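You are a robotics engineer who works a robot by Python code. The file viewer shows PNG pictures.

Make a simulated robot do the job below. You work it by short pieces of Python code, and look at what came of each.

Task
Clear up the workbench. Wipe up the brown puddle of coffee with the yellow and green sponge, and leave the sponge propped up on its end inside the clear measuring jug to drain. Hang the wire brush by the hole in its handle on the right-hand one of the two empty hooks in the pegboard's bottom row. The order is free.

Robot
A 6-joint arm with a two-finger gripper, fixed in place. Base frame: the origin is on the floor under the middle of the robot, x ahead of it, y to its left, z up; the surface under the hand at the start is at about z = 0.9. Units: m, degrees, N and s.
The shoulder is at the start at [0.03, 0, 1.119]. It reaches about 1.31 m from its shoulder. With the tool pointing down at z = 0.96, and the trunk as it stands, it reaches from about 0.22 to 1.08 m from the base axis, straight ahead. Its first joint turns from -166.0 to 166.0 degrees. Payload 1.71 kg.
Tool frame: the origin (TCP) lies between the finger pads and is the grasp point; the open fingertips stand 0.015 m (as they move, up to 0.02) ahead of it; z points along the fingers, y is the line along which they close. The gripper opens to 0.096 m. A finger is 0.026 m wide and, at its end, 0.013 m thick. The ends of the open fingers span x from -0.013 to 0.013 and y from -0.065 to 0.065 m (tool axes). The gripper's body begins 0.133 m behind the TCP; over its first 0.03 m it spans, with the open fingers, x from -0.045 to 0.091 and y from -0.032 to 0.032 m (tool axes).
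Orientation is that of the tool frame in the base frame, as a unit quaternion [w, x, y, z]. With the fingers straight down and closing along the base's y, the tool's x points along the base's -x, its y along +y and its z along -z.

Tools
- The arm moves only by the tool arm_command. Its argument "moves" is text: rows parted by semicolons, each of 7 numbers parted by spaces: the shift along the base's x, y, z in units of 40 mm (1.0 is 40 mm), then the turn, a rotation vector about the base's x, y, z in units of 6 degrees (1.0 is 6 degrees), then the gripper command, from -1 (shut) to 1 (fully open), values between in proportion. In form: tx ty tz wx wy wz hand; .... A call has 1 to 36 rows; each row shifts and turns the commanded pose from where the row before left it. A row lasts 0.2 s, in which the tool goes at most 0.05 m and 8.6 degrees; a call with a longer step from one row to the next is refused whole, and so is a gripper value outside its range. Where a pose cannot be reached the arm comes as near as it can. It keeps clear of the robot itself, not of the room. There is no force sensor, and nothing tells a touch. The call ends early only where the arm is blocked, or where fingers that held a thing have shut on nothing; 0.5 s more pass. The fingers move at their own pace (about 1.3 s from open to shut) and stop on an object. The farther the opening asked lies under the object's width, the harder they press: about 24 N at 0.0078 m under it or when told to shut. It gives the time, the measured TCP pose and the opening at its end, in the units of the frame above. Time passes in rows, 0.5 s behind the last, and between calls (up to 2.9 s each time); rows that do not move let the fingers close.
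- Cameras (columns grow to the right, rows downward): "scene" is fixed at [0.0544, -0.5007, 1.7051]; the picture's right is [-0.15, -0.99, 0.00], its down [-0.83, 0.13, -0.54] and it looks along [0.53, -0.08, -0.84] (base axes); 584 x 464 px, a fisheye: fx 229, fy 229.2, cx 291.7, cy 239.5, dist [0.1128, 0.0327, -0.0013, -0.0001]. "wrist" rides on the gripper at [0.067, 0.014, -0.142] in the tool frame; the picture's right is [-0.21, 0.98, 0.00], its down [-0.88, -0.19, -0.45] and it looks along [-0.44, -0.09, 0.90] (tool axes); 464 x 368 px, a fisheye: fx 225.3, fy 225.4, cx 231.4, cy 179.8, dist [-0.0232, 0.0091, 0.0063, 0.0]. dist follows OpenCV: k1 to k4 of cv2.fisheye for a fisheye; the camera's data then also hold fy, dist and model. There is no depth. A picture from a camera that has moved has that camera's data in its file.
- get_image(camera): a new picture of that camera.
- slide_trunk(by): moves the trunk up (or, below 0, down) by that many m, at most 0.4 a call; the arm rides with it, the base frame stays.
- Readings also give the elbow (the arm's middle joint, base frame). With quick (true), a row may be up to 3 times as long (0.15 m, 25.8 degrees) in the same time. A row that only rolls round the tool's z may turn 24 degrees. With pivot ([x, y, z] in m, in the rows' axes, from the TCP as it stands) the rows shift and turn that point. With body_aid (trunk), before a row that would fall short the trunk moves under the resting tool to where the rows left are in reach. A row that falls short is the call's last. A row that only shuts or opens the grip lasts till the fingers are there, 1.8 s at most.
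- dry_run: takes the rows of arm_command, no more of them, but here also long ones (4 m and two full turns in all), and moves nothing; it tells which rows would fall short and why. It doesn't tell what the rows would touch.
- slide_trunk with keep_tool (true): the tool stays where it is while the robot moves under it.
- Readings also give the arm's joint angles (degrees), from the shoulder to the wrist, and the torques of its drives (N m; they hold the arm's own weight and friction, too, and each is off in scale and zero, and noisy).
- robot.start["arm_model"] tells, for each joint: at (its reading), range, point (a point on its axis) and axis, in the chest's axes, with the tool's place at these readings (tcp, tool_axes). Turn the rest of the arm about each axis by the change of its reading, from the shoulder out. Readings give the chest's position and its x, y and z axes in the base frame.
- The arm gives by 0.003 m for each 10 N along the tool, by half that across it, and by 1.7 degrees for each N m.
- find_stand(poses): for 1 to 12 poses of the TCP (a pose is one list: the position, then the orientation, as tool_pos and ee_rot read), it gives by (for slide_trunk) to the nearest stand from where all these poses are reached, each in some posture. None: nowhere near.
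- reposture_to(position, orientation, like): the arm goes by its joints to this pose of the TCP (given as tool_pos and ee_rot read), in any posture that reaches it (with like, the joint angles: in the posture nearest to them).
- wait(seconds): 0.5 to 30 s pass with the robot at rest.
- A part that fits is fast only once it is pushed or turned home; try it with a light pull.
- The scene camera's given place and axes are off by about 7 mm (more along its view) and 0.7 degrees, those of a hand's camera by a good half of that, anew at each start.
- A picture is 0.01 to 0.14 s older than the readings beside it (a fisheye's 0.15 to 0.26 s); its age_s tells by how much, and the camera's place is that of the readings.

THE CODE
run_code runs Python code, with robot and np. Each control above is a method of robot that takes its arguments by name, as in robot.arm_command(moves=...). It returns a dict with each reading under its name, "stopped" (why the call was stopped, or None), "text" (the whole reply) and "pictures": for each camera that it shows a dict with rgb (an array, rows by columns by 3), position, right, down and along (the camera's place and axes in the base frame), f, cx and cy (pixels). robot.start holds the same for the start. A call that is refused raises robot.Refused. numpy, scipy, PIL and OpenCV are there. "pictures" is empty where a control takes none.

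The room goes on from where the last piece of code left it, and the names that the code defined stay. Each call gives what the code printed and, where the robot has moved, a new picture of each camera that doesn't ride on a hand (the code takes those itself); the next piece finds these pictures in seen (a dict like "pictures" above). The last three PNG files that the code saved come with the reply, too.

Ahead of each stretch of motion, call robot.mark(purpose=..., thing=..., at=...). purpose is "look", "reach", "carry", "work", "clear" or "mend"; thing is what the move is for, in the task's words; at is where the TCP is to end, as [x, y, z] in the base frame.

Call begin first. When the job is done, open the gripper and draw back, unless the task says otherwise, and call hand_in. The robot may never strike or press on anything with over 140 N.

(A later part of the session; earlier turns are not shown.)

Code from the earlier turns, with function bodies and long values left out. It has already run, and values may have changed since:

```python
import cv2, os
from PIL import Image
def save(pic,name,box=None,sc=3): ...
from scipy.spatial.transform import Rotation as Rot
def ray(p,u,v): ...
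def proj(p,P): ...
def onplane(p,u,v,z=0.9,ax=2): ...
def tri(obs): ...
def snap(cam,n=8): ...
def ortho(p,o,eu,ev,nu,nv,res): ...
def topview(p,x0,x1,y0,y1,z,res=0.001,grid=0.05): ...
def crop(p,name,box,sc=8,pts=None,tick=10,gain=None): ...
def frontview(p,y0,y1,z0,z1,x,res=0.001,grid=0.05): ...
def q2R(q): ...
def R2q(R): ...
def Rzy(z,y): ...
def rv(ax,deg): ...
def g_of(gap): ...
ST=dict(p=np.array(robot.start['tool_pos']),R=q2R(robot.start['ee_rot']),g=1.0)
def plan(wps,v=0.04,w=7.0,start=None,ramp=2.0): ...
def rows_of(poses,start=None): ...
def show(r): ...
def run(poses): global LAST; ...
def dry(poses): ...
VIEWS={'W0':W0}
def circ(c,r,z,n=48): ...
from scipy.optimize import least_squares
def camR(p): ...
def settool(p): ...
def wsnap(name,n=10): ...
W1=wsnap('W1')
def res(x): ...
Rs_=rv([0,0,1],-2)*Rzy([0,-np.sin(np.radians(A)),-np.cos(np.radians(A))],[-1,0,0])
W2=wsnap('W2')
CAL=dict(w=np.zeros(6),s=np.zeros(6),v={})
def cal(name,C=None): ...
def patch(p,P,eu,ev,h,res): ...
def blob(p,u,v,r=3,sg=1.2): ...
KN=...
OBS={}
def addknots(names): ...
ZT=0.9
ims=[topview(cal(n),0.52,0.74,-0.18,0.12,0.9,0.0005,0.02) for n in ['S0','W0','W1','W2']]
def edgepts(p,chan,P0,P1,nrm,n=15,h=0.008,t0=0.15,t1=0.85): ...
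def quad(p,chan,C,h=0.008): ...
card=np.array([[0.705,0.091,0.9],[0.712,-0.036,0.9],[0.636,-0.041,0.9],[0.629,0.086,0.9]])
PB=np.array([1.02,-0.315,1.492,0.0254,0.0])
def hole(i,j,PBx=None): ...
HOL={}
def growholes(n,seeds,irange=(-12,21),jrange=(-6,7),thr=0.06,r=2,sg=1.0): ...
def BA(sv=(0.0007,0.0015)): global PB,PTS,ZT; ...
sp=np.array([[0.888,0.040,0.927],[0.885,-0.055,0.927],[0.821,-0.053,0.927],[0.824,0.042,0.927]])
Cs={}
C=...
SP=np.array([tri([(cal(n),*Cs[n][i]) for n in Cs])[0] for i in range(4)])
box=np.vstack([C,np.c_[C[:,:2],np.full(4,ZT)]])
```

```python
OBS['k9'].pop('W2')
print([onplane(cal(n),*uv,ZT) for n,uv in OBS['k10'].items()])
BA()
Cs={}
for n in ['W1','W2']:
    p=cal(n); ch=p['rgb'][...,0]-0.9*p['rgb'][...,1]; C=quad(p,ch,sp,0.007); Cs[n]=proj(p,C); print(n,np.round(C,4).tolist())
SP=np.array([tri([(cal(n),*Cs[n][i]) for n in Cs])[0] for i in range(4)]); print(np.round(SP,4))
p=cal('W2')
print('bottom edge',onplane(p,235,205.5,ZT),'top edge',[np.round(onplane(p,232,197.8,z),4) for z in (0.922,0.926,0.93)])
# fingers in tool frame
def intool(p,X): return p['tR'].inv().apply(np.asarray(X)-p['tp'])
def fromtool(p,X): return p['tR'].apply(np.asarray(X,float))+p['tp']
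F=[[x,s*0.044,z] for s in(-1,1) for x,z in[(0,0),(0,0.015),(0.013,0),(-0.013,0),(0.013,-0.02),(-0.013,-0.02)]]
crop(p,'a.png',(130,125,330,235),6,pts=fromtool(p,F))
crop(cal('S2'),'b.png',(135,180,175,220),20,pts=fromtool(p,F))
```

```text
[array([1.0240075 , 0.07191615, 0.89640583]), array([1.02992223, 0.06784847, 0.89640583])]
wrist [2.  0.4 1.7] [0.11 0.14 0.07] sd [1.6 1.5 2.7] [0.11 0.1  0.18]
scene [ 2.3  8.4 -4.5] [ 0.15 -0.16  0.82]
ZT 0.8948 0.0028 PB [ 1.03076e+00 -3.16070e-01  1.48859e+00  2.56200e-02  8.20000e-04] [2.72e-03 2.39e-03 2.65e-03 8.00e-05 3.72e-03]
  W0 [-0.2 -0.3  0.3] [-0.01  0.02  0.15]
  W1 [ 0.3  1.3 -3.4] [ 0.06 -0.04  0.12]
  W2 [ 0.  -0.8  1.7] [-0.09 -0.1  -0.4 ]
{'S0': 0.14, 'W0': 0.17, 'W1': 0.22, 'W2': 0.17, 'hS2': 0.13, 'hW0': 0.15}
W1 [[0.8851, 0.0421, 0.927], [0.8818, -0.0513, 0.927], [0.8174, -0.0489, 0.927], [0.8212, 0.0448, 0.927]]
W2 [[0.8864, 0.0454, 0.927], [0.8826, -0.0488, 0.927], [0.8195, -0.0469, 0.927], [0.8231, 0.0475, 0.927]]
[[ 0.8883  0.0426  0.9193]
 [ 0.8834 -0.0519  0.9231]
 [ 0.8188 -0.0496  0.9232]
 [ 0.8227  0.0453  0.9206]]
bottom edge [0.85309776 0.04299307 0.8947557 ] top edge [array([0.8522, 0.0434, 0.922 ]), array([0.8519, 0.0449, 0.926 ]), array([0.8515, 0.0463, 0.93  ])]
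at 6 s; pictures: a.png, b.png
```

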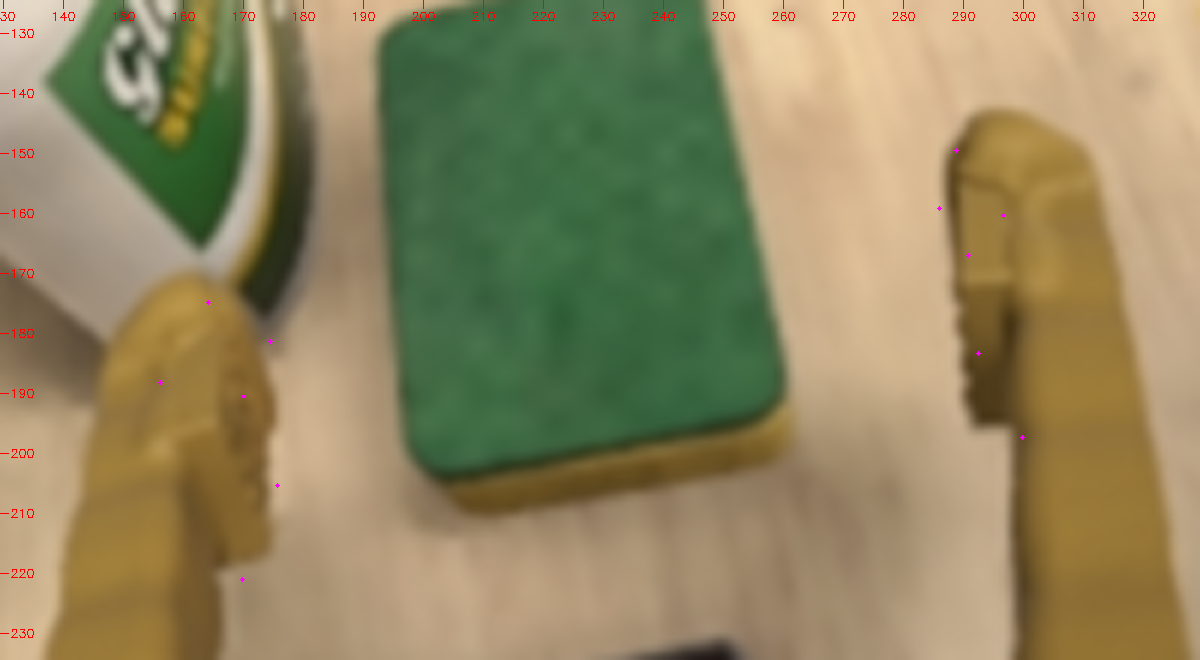

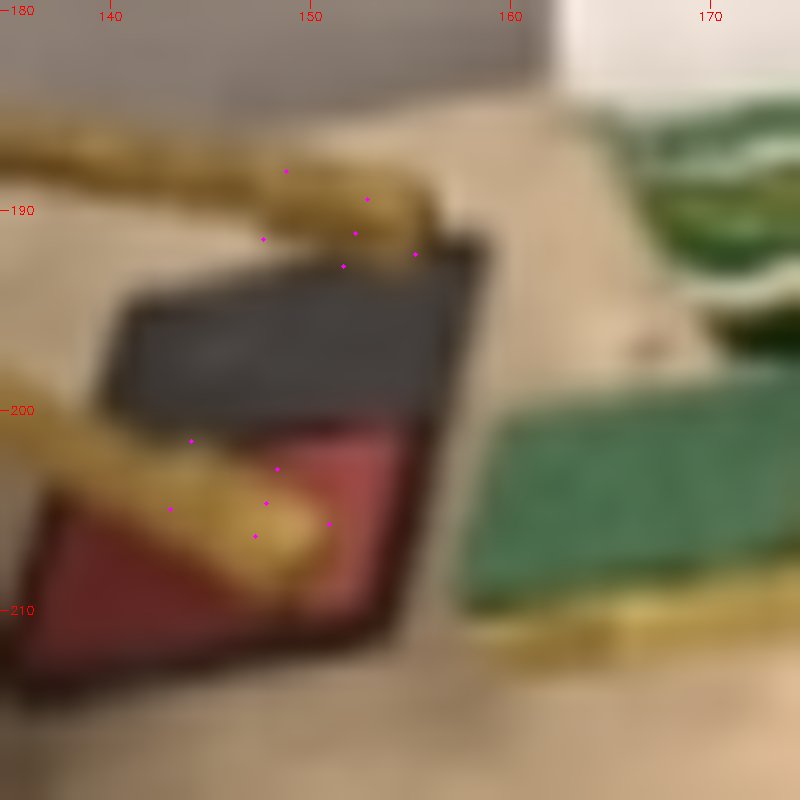

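```python
K10=OBS.pop('k10'); BA()
def anchor(name):
    ST['p']=VIEWS[name]['tp'].copy(); ST['R']=VIEWS[name]['tR']
anchor('W2')
Pg=np.array([0.8545,0.024,0.917])
robot.mark(purpose='reach',thing='yellow and green sponge',at=Pg.tolist())
ps=plan([(Pg,Rs_,g_of(0.086))],v=0.022)
ps+= [(Pg,Rs_,g_of(0.086)),(Pg,Rs_,g_of(0.052))]
r=run(ps)
W3=wsnap('W3'); S3=snap('scene'); VIEWS['S3']=S3
save(W3,'a.png',None,3)
crop(S3,'b.png',(120,170,200,230),14)
```

```text
wrist [2.2 1.6 1.7] [ 0.16  0.19 -0.  ] sd [1.6 1.6 2.7] [0.12 0.1  0.18]
scene [ 1.8  6.8 -4.3] [ 0.13 -0.19  0.78]
ZT 0.8956 0.0027 PB [ 1.03147 -0.31492  1.48902  0.02561  0.00179] [2.65e-03 2.37e-03 2.65e-03 8.00e-05 3.69e-03]
  W0 [-0.2 -0.1  0.3] [-0.01  0.01  0.14]
  W1 [ 0.6  0.6 -2.2] [ 0.08 -0.11  0.06]
  W2 [-0.3 -0.4  1.3] [-0.16 -0.02 -0.19]
{'S0': 0.14, 'W0': 0.16, 'W1': 0.17, 'W2': 0.28, 'hS2': 0.13, 'hW0': 0.15}
t 8.2 stop None pos [0.855, 0.0224, 0.9199] err mm [ 0.5 -1.6  2.9] rot err [-0.12 -0.05 -0.21] gap 0.0549
  q [-14.8, 54.5, 0.0, 133.0, -48.9, 102.4, -78.2] tau [1.0, -39.08, -0.38, -11.97, -0.26, -0.76, 0.12] elbow [0.4264, 0.1036, 1.4096] chest [0.0176, -0.0003, 1.1182]
W3 tcp [0.8545 0.0235 0.9194] err [-0.  -0.5  2.4] [0.06 0.13 0.  ] spread [0. 0. 0.]
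at 8 s; pictures: scene, a.png, b.png
```

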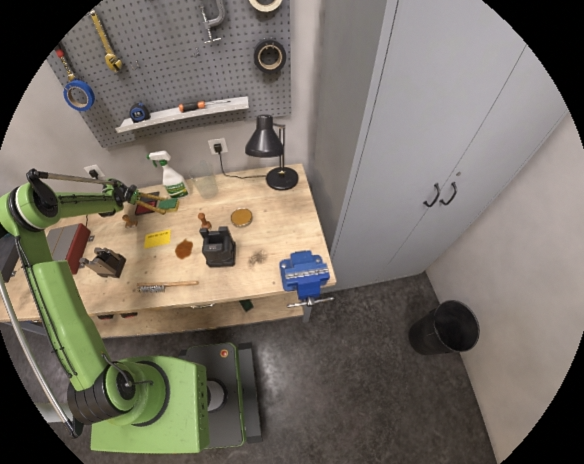

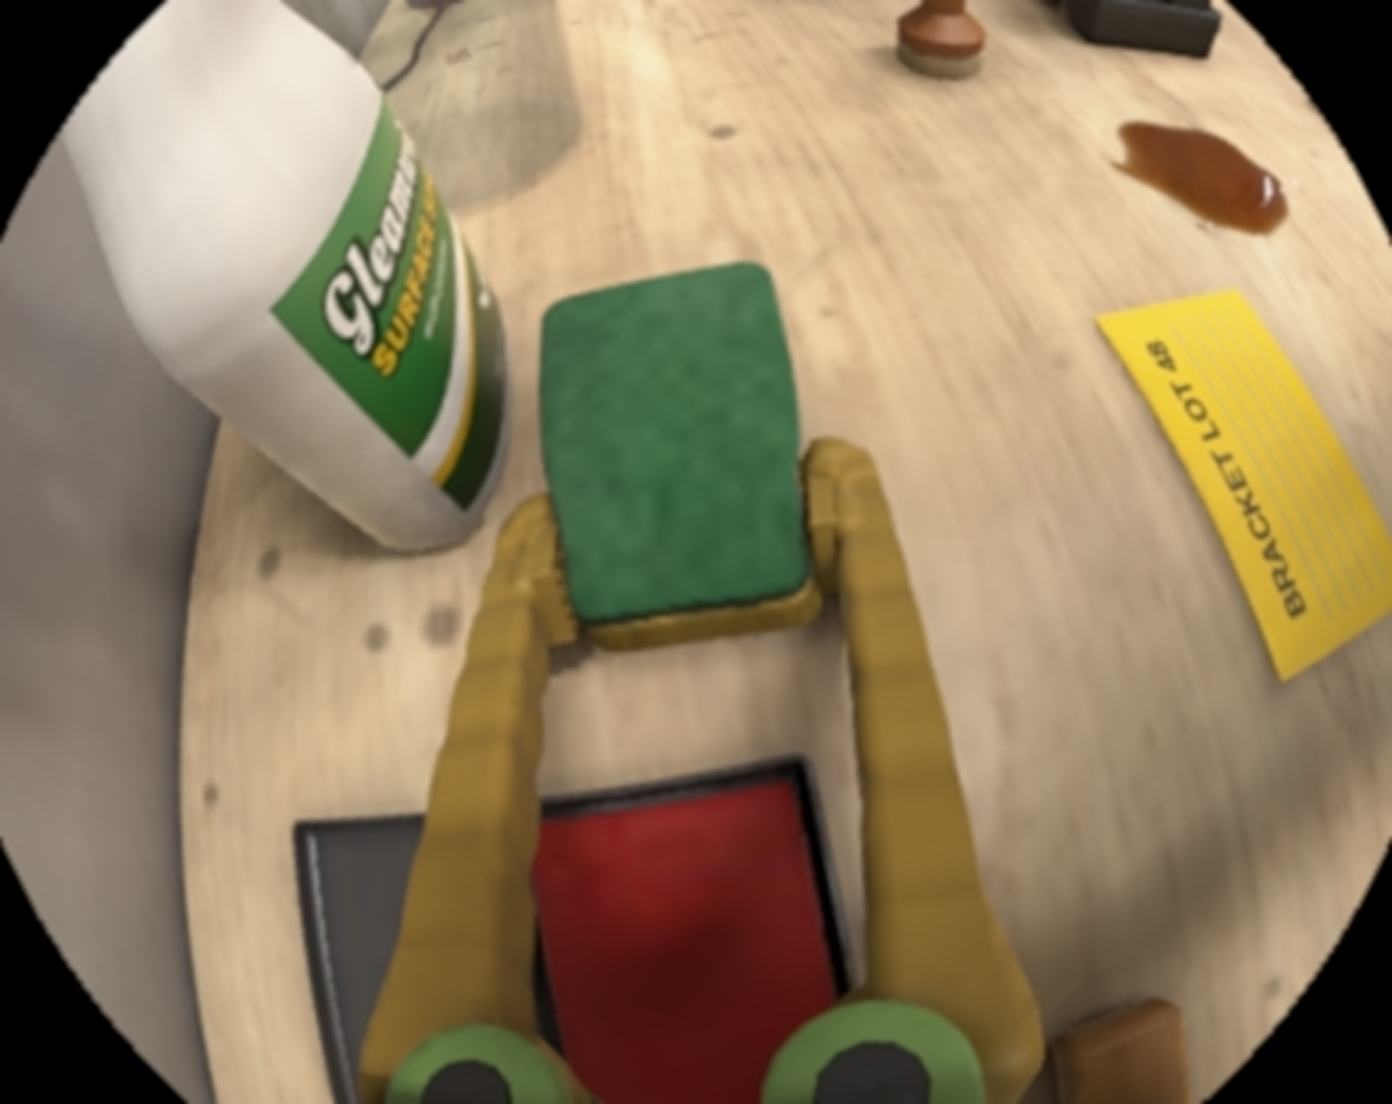

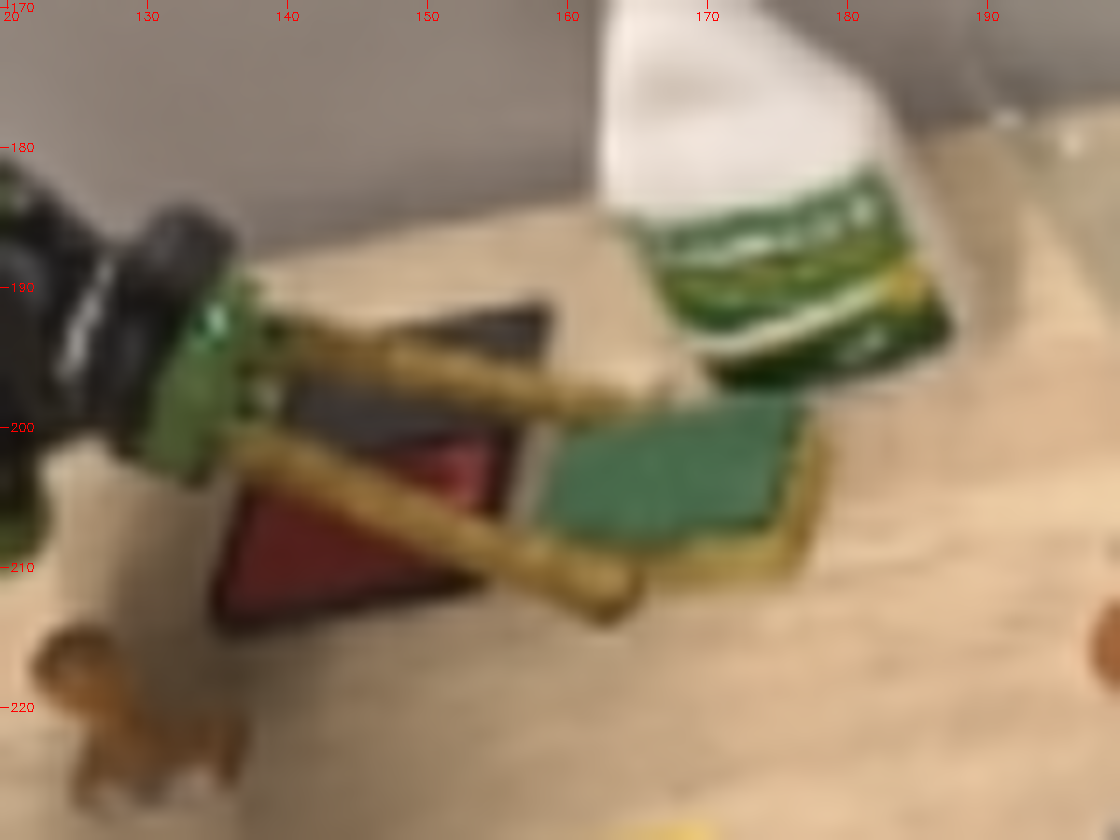

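```python
def addblob(k,n,u,v,sg,r=3):
    b=blob(VIEWS[n],u,v,r,sg)
    if b: OBS.setdefault(k,{})[n]=b[:2]
    else: print('no blob',k,n)
addblob('k0','W3',721/3,131/3,2); addblob('k8','W3',440/3,626/3,4); addblob('k9','W3',375/3,637/3,3)
addblob('k11','W3',268/3,562/3,3); addblob('k11','W2',362/3,571/3,2.5)
addblob('k12','W3',210/3,794/3,2); addblob('k12','W2',318/3,750/3,1.6)
addblob('k13','W3',1273/3,986/3,2); addblob('k13','W2',1121/3,885/3,1.6)
p=cal('W3'); print([ (k,np.round(onplane(p,*OBS[k]['W3'],ZT),4)) for k in OBS if 'W3' in OBS[k]])
BA()
p=cal('W3'); print('tcp above bench',p['tp'][2]-ZT, 'corner',fromtool(p,[-0.013,0,0.019])[2]-ZT)
ch=p['rgb'][...,0]-0.9*p['rgb'][...,1]; print(np.round(quad(p,ch,np.c_[sp[:,:2],np.full(4,0.924)],0.007),4))
F=[[x,s*0.034,z] for s in(-1,1) for x,z in[(0,0),(-0.013,0.019),(0.013,0.019),(0.013,-0.02),(-0.013,-0.02)]]
crop(cal('S3'),'b.png',(145,185,185,220),20,pts=fromtool(p,F))
```

```text
[('k0', array([ 0.8096, -0.173 ,  0.8956])), ('k8', array([0.9317, 0.023 , 0.8956])), ('k9', array([0.9549, 0.0231, 0.8956])), ('k11', array([ 1.0039, -0.0136,  0.8956])), ('k12', array([1.0309, 0.067 , 0.8956])), ('k13', array([0.7265, 0.1789, 0.8956]))]
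wrist [2.8 1.1 1.9] [ 0.15  0.22 -0.07] sd [1.5 1.4 2.7] [0.11 0.1  0.18]
scene [ 0.2  6.  -3.2] [ 0.14 -0.21  0.75]
ZT 0.8983 0.0026 PB [ 1.02939 -0.31358  1.4895   0.02551  0.00243] [2.55e-03 2.23e-03 2.63e-03 7.00e-05 3.63e-03]
  W0 [-0.1 -0.2  0.2] [-0.01  0.01  0.1 ]
  W1 [ 0.3  1.  -1.5] [ 0.06 -0.09  0.09]
  W2 [-0.5 -1.7  4.2] [-0.1  -0.14 -0.51]
  W3 [ 0.4  0.7 -0.8] [-0.01  0.12  0.05]
{'S0': 0.15, 'W0': 0.16, 'W1': 0.14, 'W2': 0.16, 'W3': 0.15, 'hS2': 0.13, 'hW0': 0.15}
tcp above bench 0.020215676241453595 corner -0.0019601243171788463
[[ 0.8832  0.0419  0.924 ]
 [ 0.8858 -0.0573  0.924 ]
 [ 0.8146 -0.0533  0.924 ]
 [ 0.8296  0.0455  0.924 ]]
at 8 s; pictures: b.png
```

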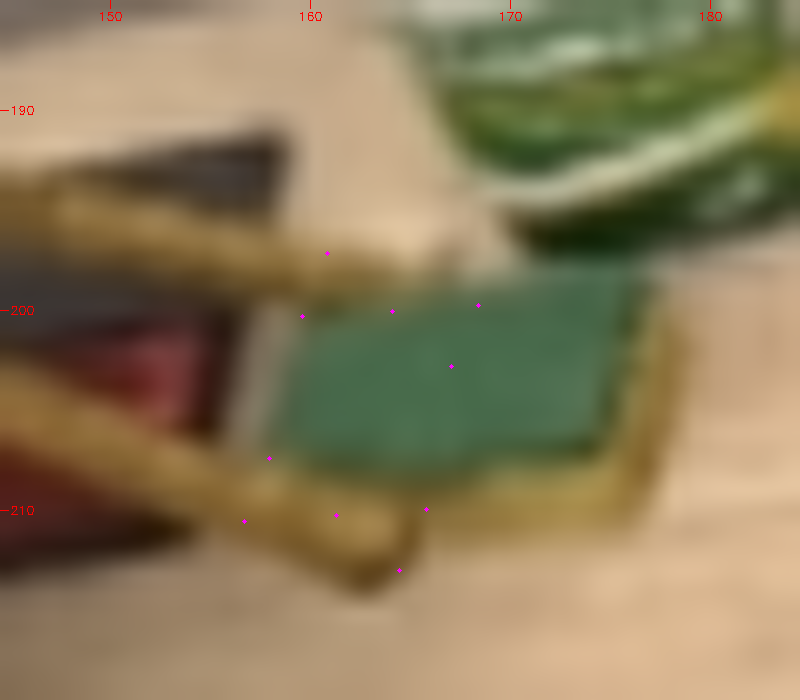

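```python
W3b=wsnap('W3b'); print('same picture?',np.abs(W3b['rgb']-W3['rgb']).mean())
Pg2=np.array([0.8545,0.022,0.9255])
robot.mark(purpose='mend',thing='yellow and green sponge',at=Pg2.tolist())
ST['p']=np.array([0.8545,0.0235,0.9185])
ps=[(ST['p'],Rs_,g_of(0.072)),(Pg2,Rs_,g_of(0.072)),(Pg2,Rs_,g_of(0.072)),(Pg2,Rs_,g_of(0.040))]
r=run(ps)
W4=wsnap('W4'); S4=snap('scene'); VIEWS['S4']=S4
save(W4,'a.png',None,3)
crop(S4,'b.png',(120,170,200,230),14)
```

```text
W3b tcp [0.8545 0.0235 0.9194] err [-0.  -0.5  2.4] [0.06 0.13 0.  ] spread [0. 0. 0.]
same picture? 1.8183773347701149
t 10.5 stop None pos [0.8558, 0.0207, 0.9257] err mm [ 1.3 -1.3  0.2] rot err [-0.13 -0.33 -0.44] gap 0.0428
  q [-14.7, 53.9, 0.0, 132.7, -49.0, 102.1, -78.0] tau [1.0, -41.41, -0.46, -12.68, -0.62, 0.07, -0.08] elbow [0.4187, 0.1023, 1.4132] chest [0.0179, -0.0003, 1.1182]
W4 tcp [0.8551 0.0215 0.9268] err [ 0.6 -0.5  1.3] [ 0.06 -0.2   0.08] spread [0. 0. 0.]
at 11 s; pictures: scene, a.png, b.png
```

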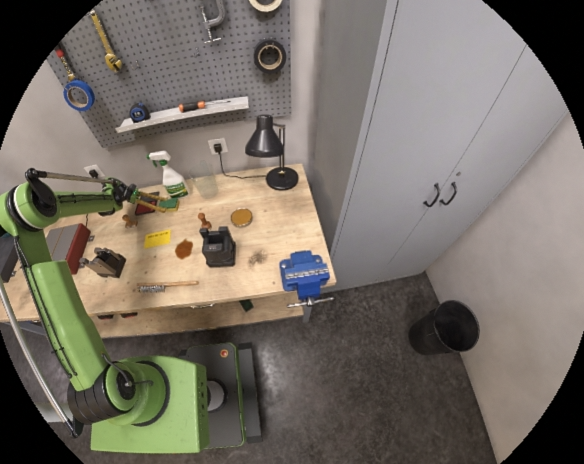

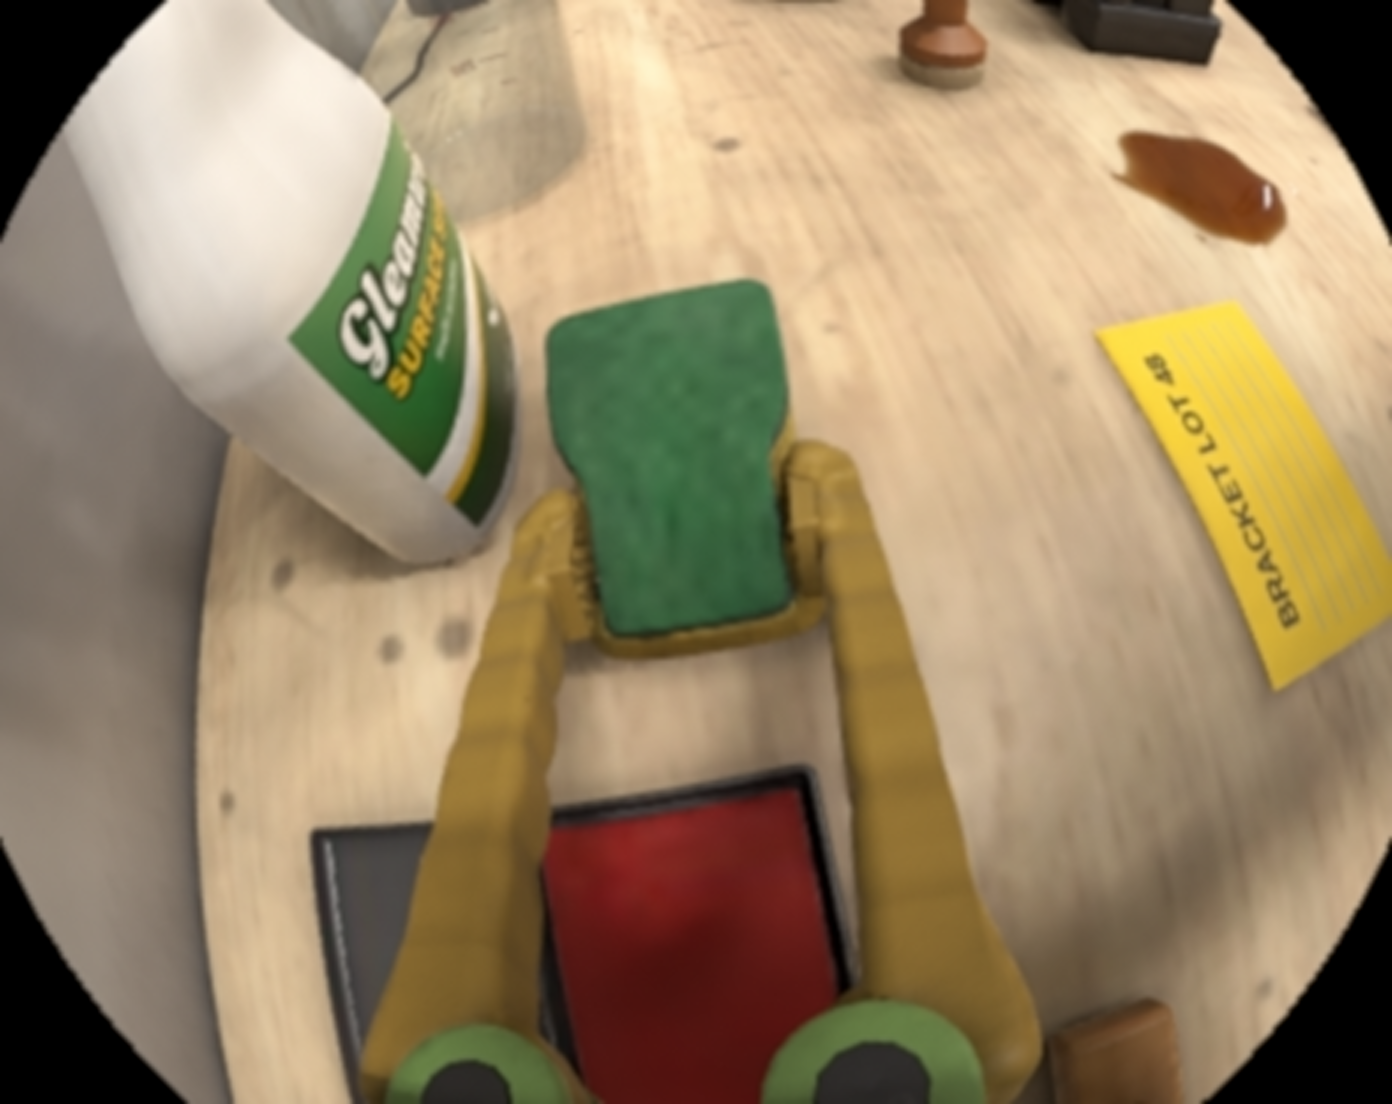

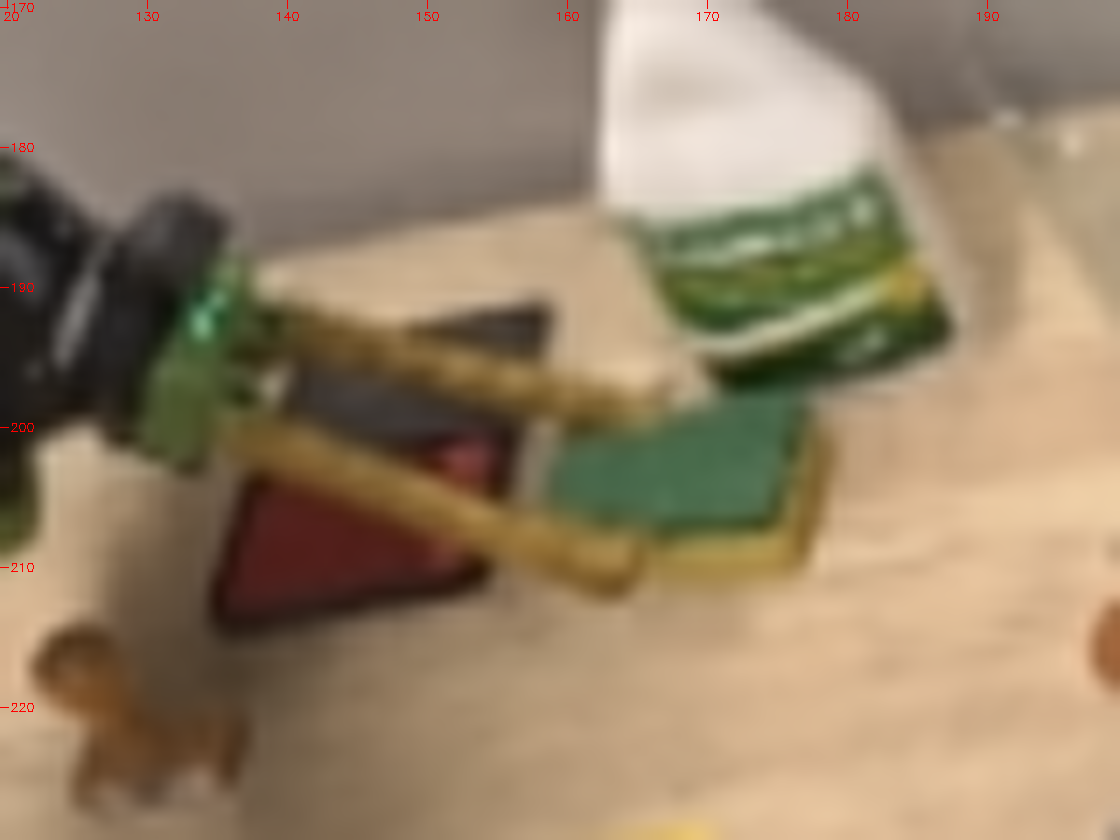

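```python
W4=wsnap('W4')
def puddle(n):
    a=topview(cal(n),0.48,0.72,-0.22,0.0,ZT,0.001,None).astype(float); m=(a[...,2]/a[...,0]<0.5)&(a[...,1]/a[...,0]<0.72)
    m[:60,190:]=0
    r,c=np.nonzero(m); print(n,'x',0.72-r.max()*.001,0.72-r.min()*.001,'y',-c.max()*.001,-c.min()*.001,m.sum())
puddle('W1'); puddle('W0')
anchor('W4'); GS=g_of(0.040)
Rw=Rzy([0,-np.sin(np.radians(49)),-np.cos(np.radians(49))],[-1,0,0])
P0=np.array([0.672,-0.087,0.924])
robot.mark(purpose='carry',thing='yellow and green sponge',at=P0.tolist())
r=run(plan([([0.835,0.016,0.955],),([0.76,-0.04,0.965],Rw),([0.682,-0.083,0.948],Rw),(P0,Rw)],v=0.03))
W5=wsnap('W5'); S5=snap('scene'); VIEWS['S5']=S5
save(W5,'a.png',None,3)
crop(S5,'b.png',(120,190,240,290),10)
```

```text
W4 tcp [0.8551 0.0215 0.9268] err [ 0.6 -0.5  1.3] [ 0.06 -0.2   0.08] spread [0. 0. 0.]
W1 x 0.5459999999999999 0.64 y -0.146 -0.07 5151
W0 x 0.5499999999999999 0.637 y -0.14400000000000002 -0.07 4758
t 12.9 stop None pos [0.671, -0.0874, 0.9239] err mm [-1.  -0.4 -0.1] rot err [-0.5  -0.21 -0.08] gap 0.0428
  q [-9.5, 39.3, 0.0, 152.0, -49.2, 96.5, -82.9] tau [1.02, -30.26, -0.59, -7.82, 0.08, 0.45, -0.01] elbow [0.3438, 0.0524, 1.5041] chest [0.0178, -0.0004, 1.1182]
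W5 tcp [ 0.6712 -0.0872  0.925 ] err [-0.8 -0.2  1. ] [-0.39 -0.15  0.16] spread [0. 0. 0.]
at 13 s; pictures: scene, a.png, b.png
```

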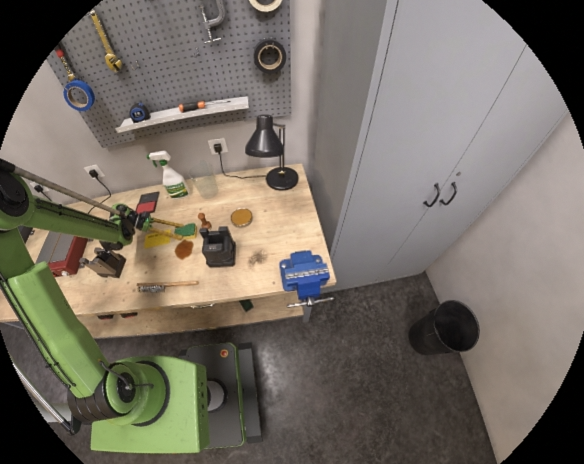

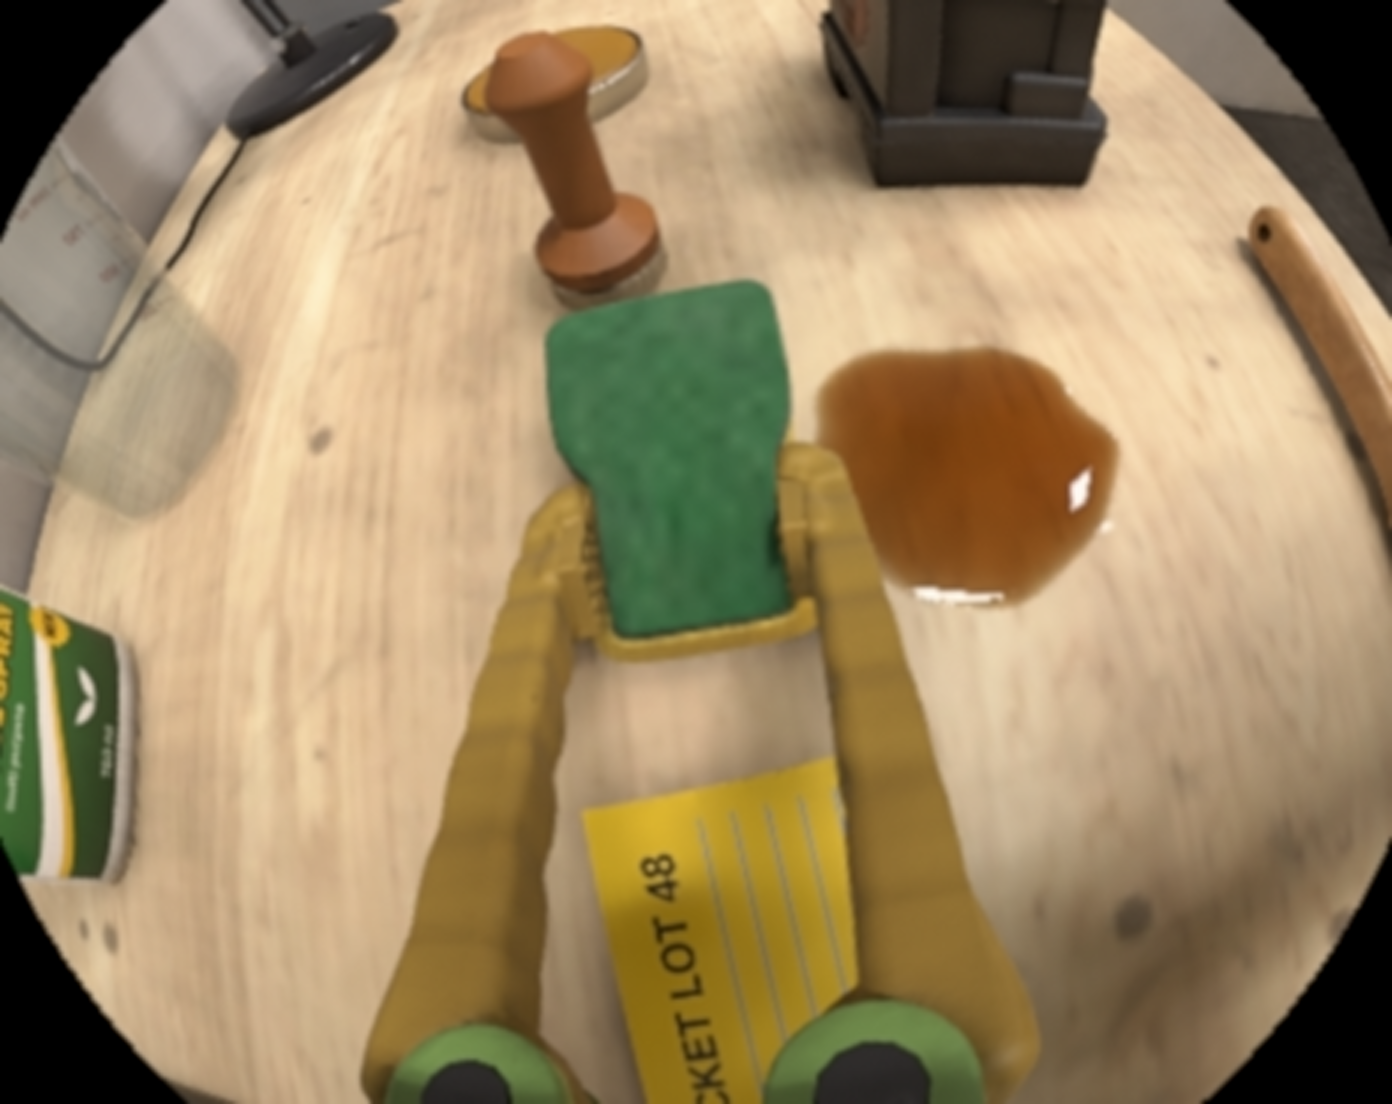

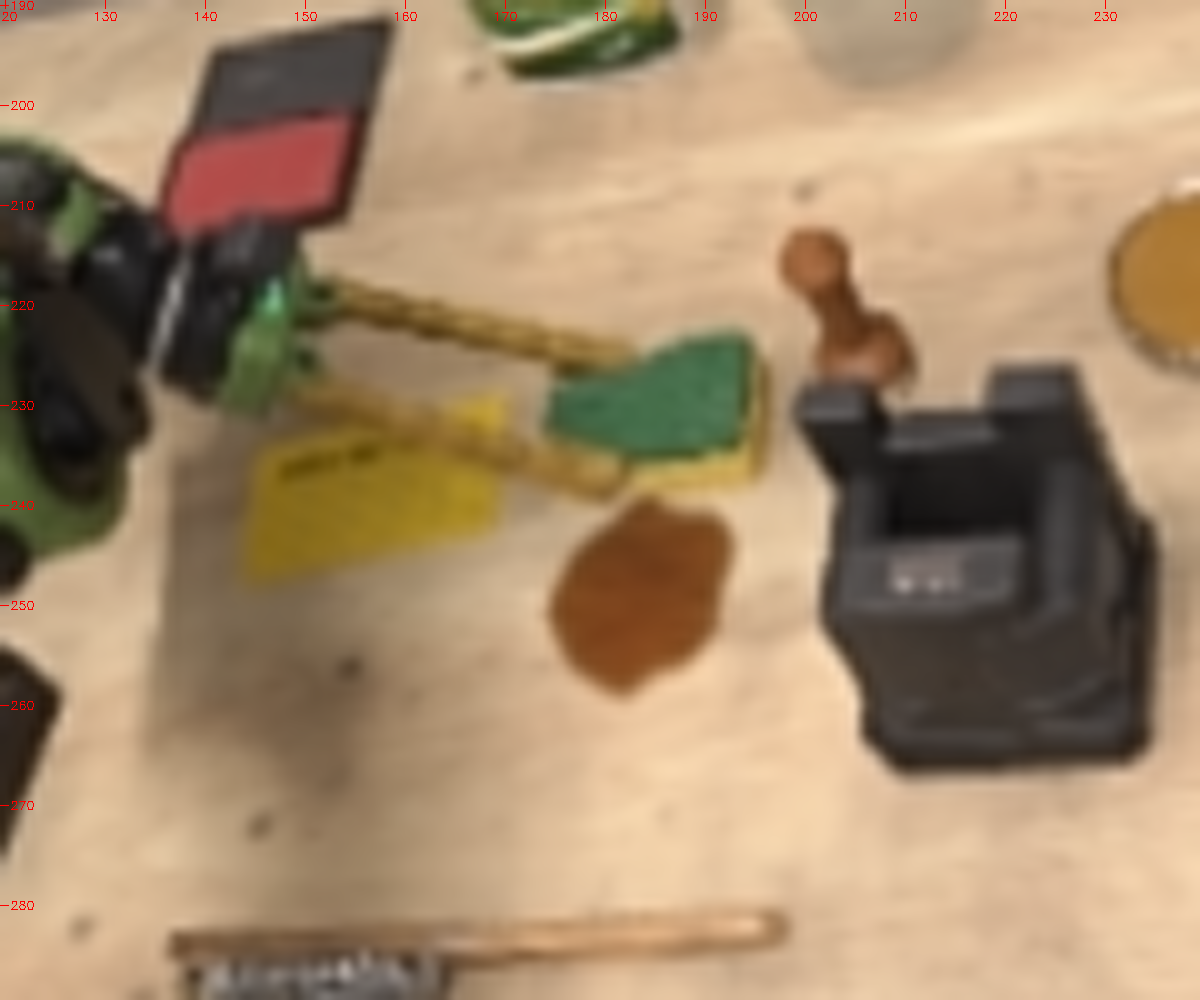

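```python
W5=wsnap('W5',16)
anchor('W5')
P1=np.array([0.525,-0.087,0.9235])
robot.mark(purpose='work',thing='puddle of coffee',at=P1.tolist())
r=run(plan([([0.664,-0.087,0.9235],Rw),(P1,Rw)],v=0.008,ramp=1.0))
W6=wsnap('W6'); S6=snap('scene'); VIEWS['S6']=S6
save(W6,'a.png',None,3)
crop(S6,'b.png',(120,205,240,305),10)
```

```text
W5 tcp [ 0.6712 -0.0872  0.925 ] err [-0.8 -0.2  1. ] [-0.39 -0.15  0.16] spread [0. 0. 0.]
t 17.1 stop None pos [0.5266, -0.0895, 0.9213] err mm [ 1.6 -2.5 -2.2] rot err [ 0.22 -0.13 -0.29] gap 0.0428
  q [-11.9, 32.4, 0.0, 164.6, -48.3, 98.4, -81.2] tau [1.47, -24.97, -0.32, -3.51, 0.32, 1.11, -0.15] elbow [0.2938, 0.0533, 1.5398] chest [0.0178, -0.0003, 1.1182]
W6 tcp [ 0.5262 -0.0862  0.9225] err [ 1.2  0.8 -1. ] [ 0.32  0.05 -0.02] spread [0. 0. 0.]
at 17 s; pictures: scene, a.png, b.png
```

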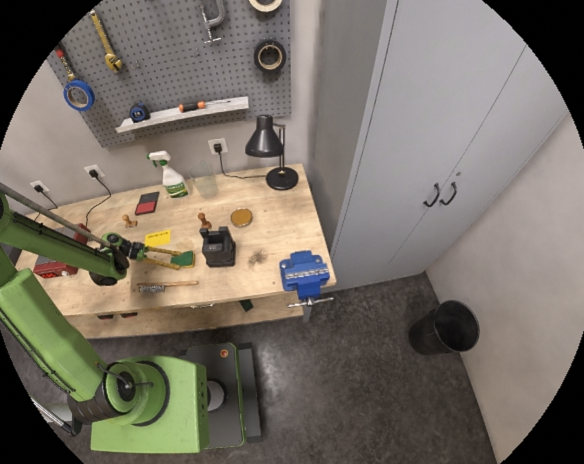

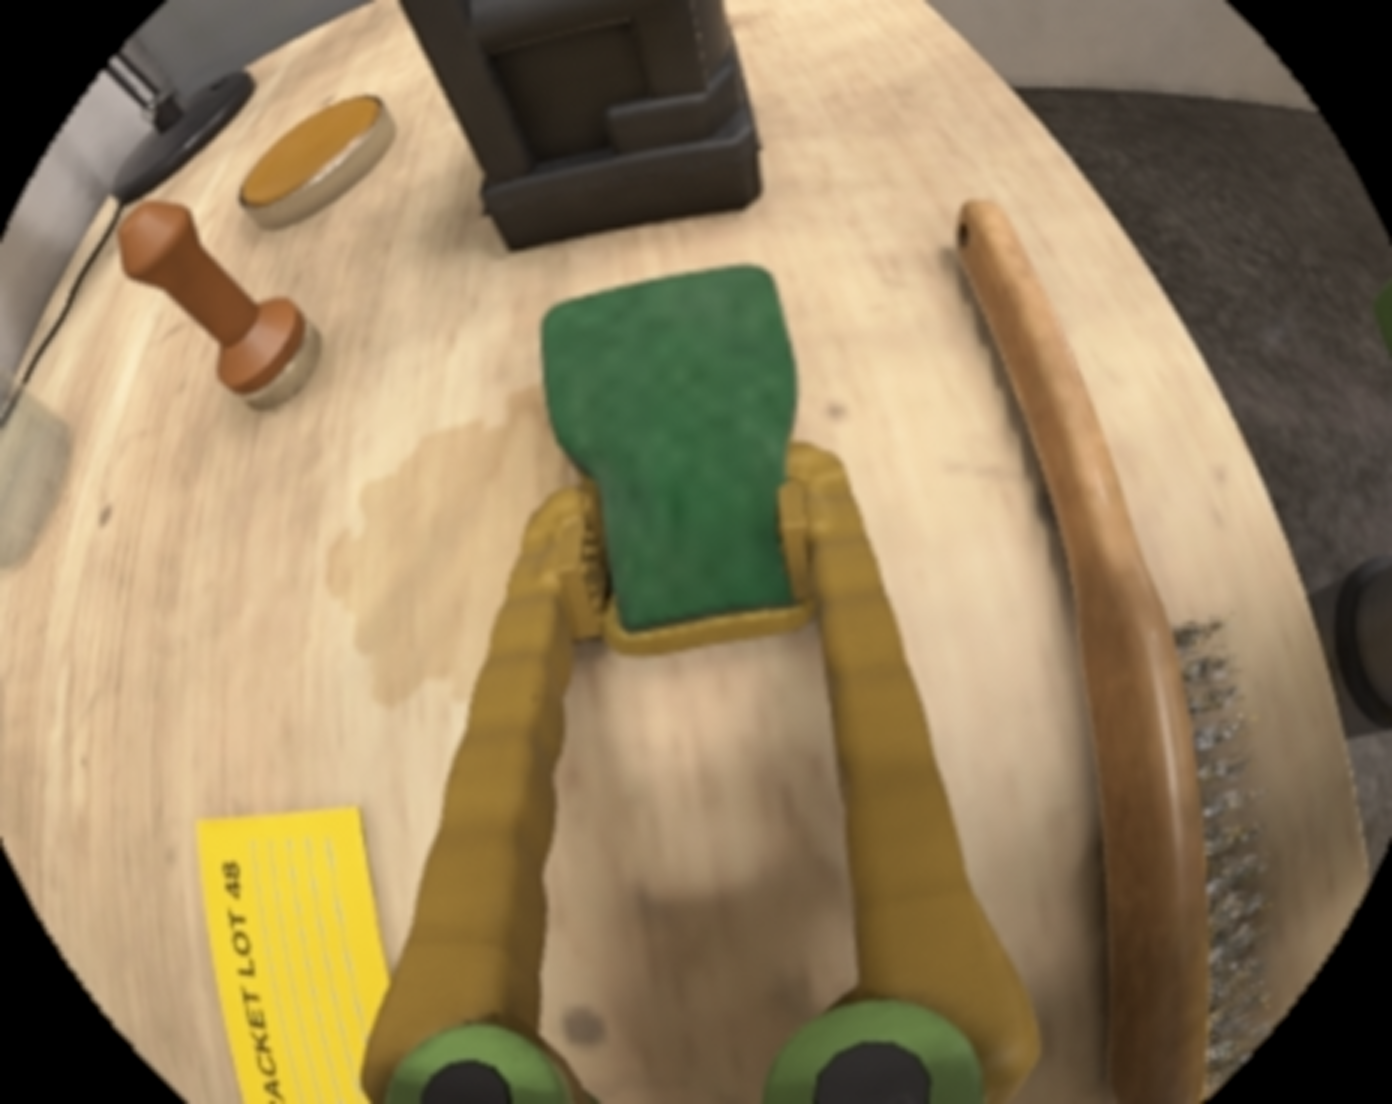

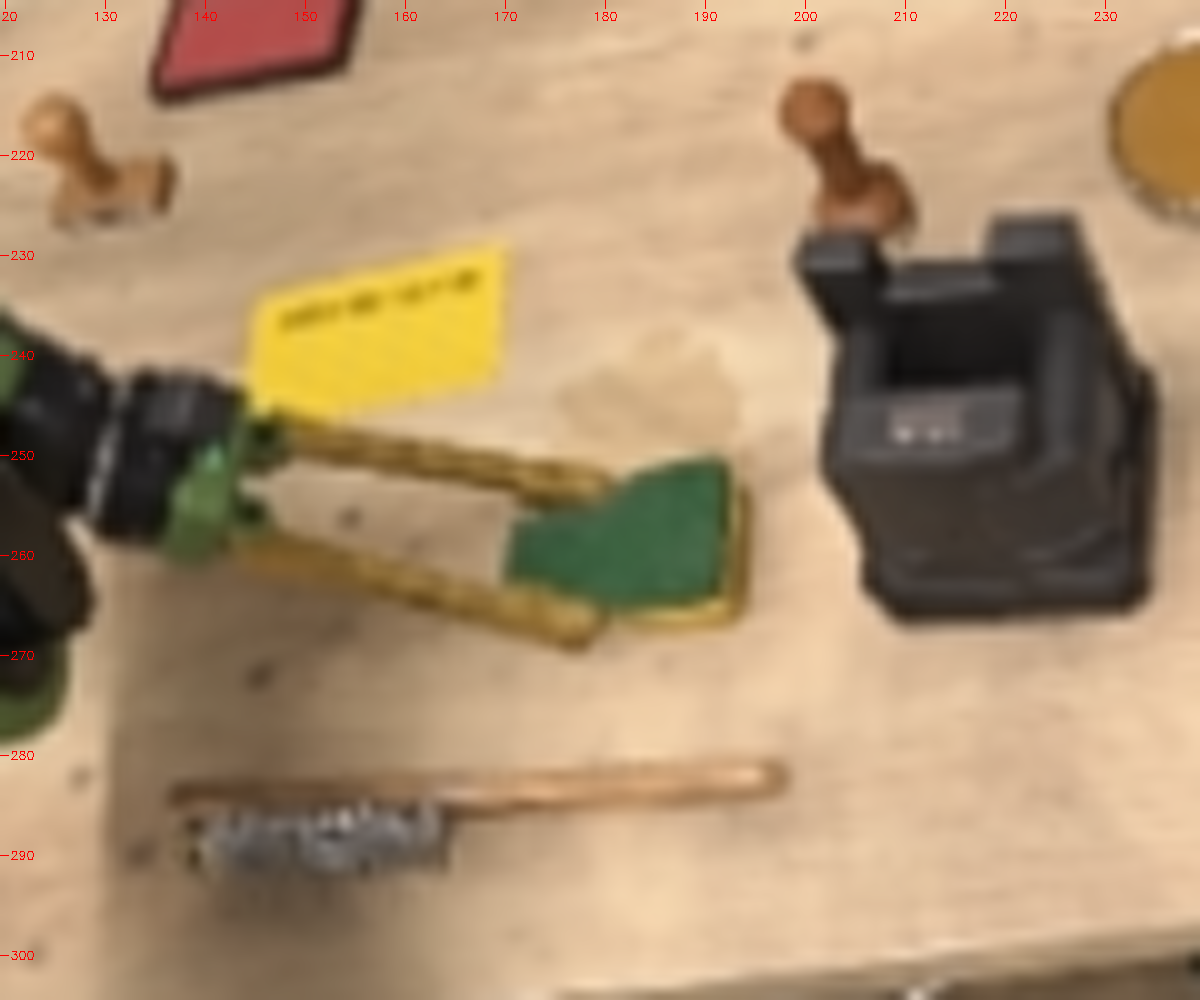

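```python
W6=wsnap('W6',16)
def film(n,name=None,box=(0.46,0.74,-0.22,0.0)):
    a=topview(cal(n),*box,ZT,0.0005,None).astype(float)+1
    f=cv2.GaussianBlur(a[...,2]/a[...,0],(0,0),2); m=np.median(f)
    g=np.clip(160+(f-m)*1200,0,255).astype(np.uint8)
    out=np.hstack([topview(cal(n),*box,ZT,0.0005,0.02),np.dstack([g]*3)])
    if name: Image.fromarray(out).save(name)
    return out
film('W6','c.png')
anchor('W6')
P2=np.array([0.70,-0.092,0.9225])
robot.mark(purpose='work',thing='puddle of coffee',at=P2.tolist())
r=run(plan([([0.545,-0.092,0.9225],Rw),(P2,Rw)],v=0.009,ramp=1.0))
W7=wsnap('W7'); S7=snap('scene'); VIEWS['S7']=S7
save(W7,'a.png',None,3)
Image.fromarray(np.vstack([film('W7'),film('S7')])).save('b.png')
```

```text
W6 tcp [ 0.5262 -0.0862  0.9225] err [ 1.2  0.8 -1. ] [ 0.32  0.05 -0.02] spread [0. 0. 0.]
t 21.6 stop None pos [0.6995, -0.0945, 0.9215] err mm [-0.5 -2.5 -1. ] rot err [-0.04  0.13 -0.68] gap 0.0428
  q [-8.4, 41.2, 0.0, 149.5, -48.7, 96.3, -83.4] tau [-0.53, -30.82, -0.2, -10.17, -0.08, -1.05, 0.06] elbow [0.3575, 0.0473, 1.494] chest [0.0176, -0.0004, 1.1182]
W7 tcp [ 0.6995 -0.0921  0.9217] err [-0.5 -0.1 -0.8] [ 0.17  0.25 -0.45] spread [0. 0. 0.]
at 22 s; pictures: scene, c.png, a.png, b.png
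```

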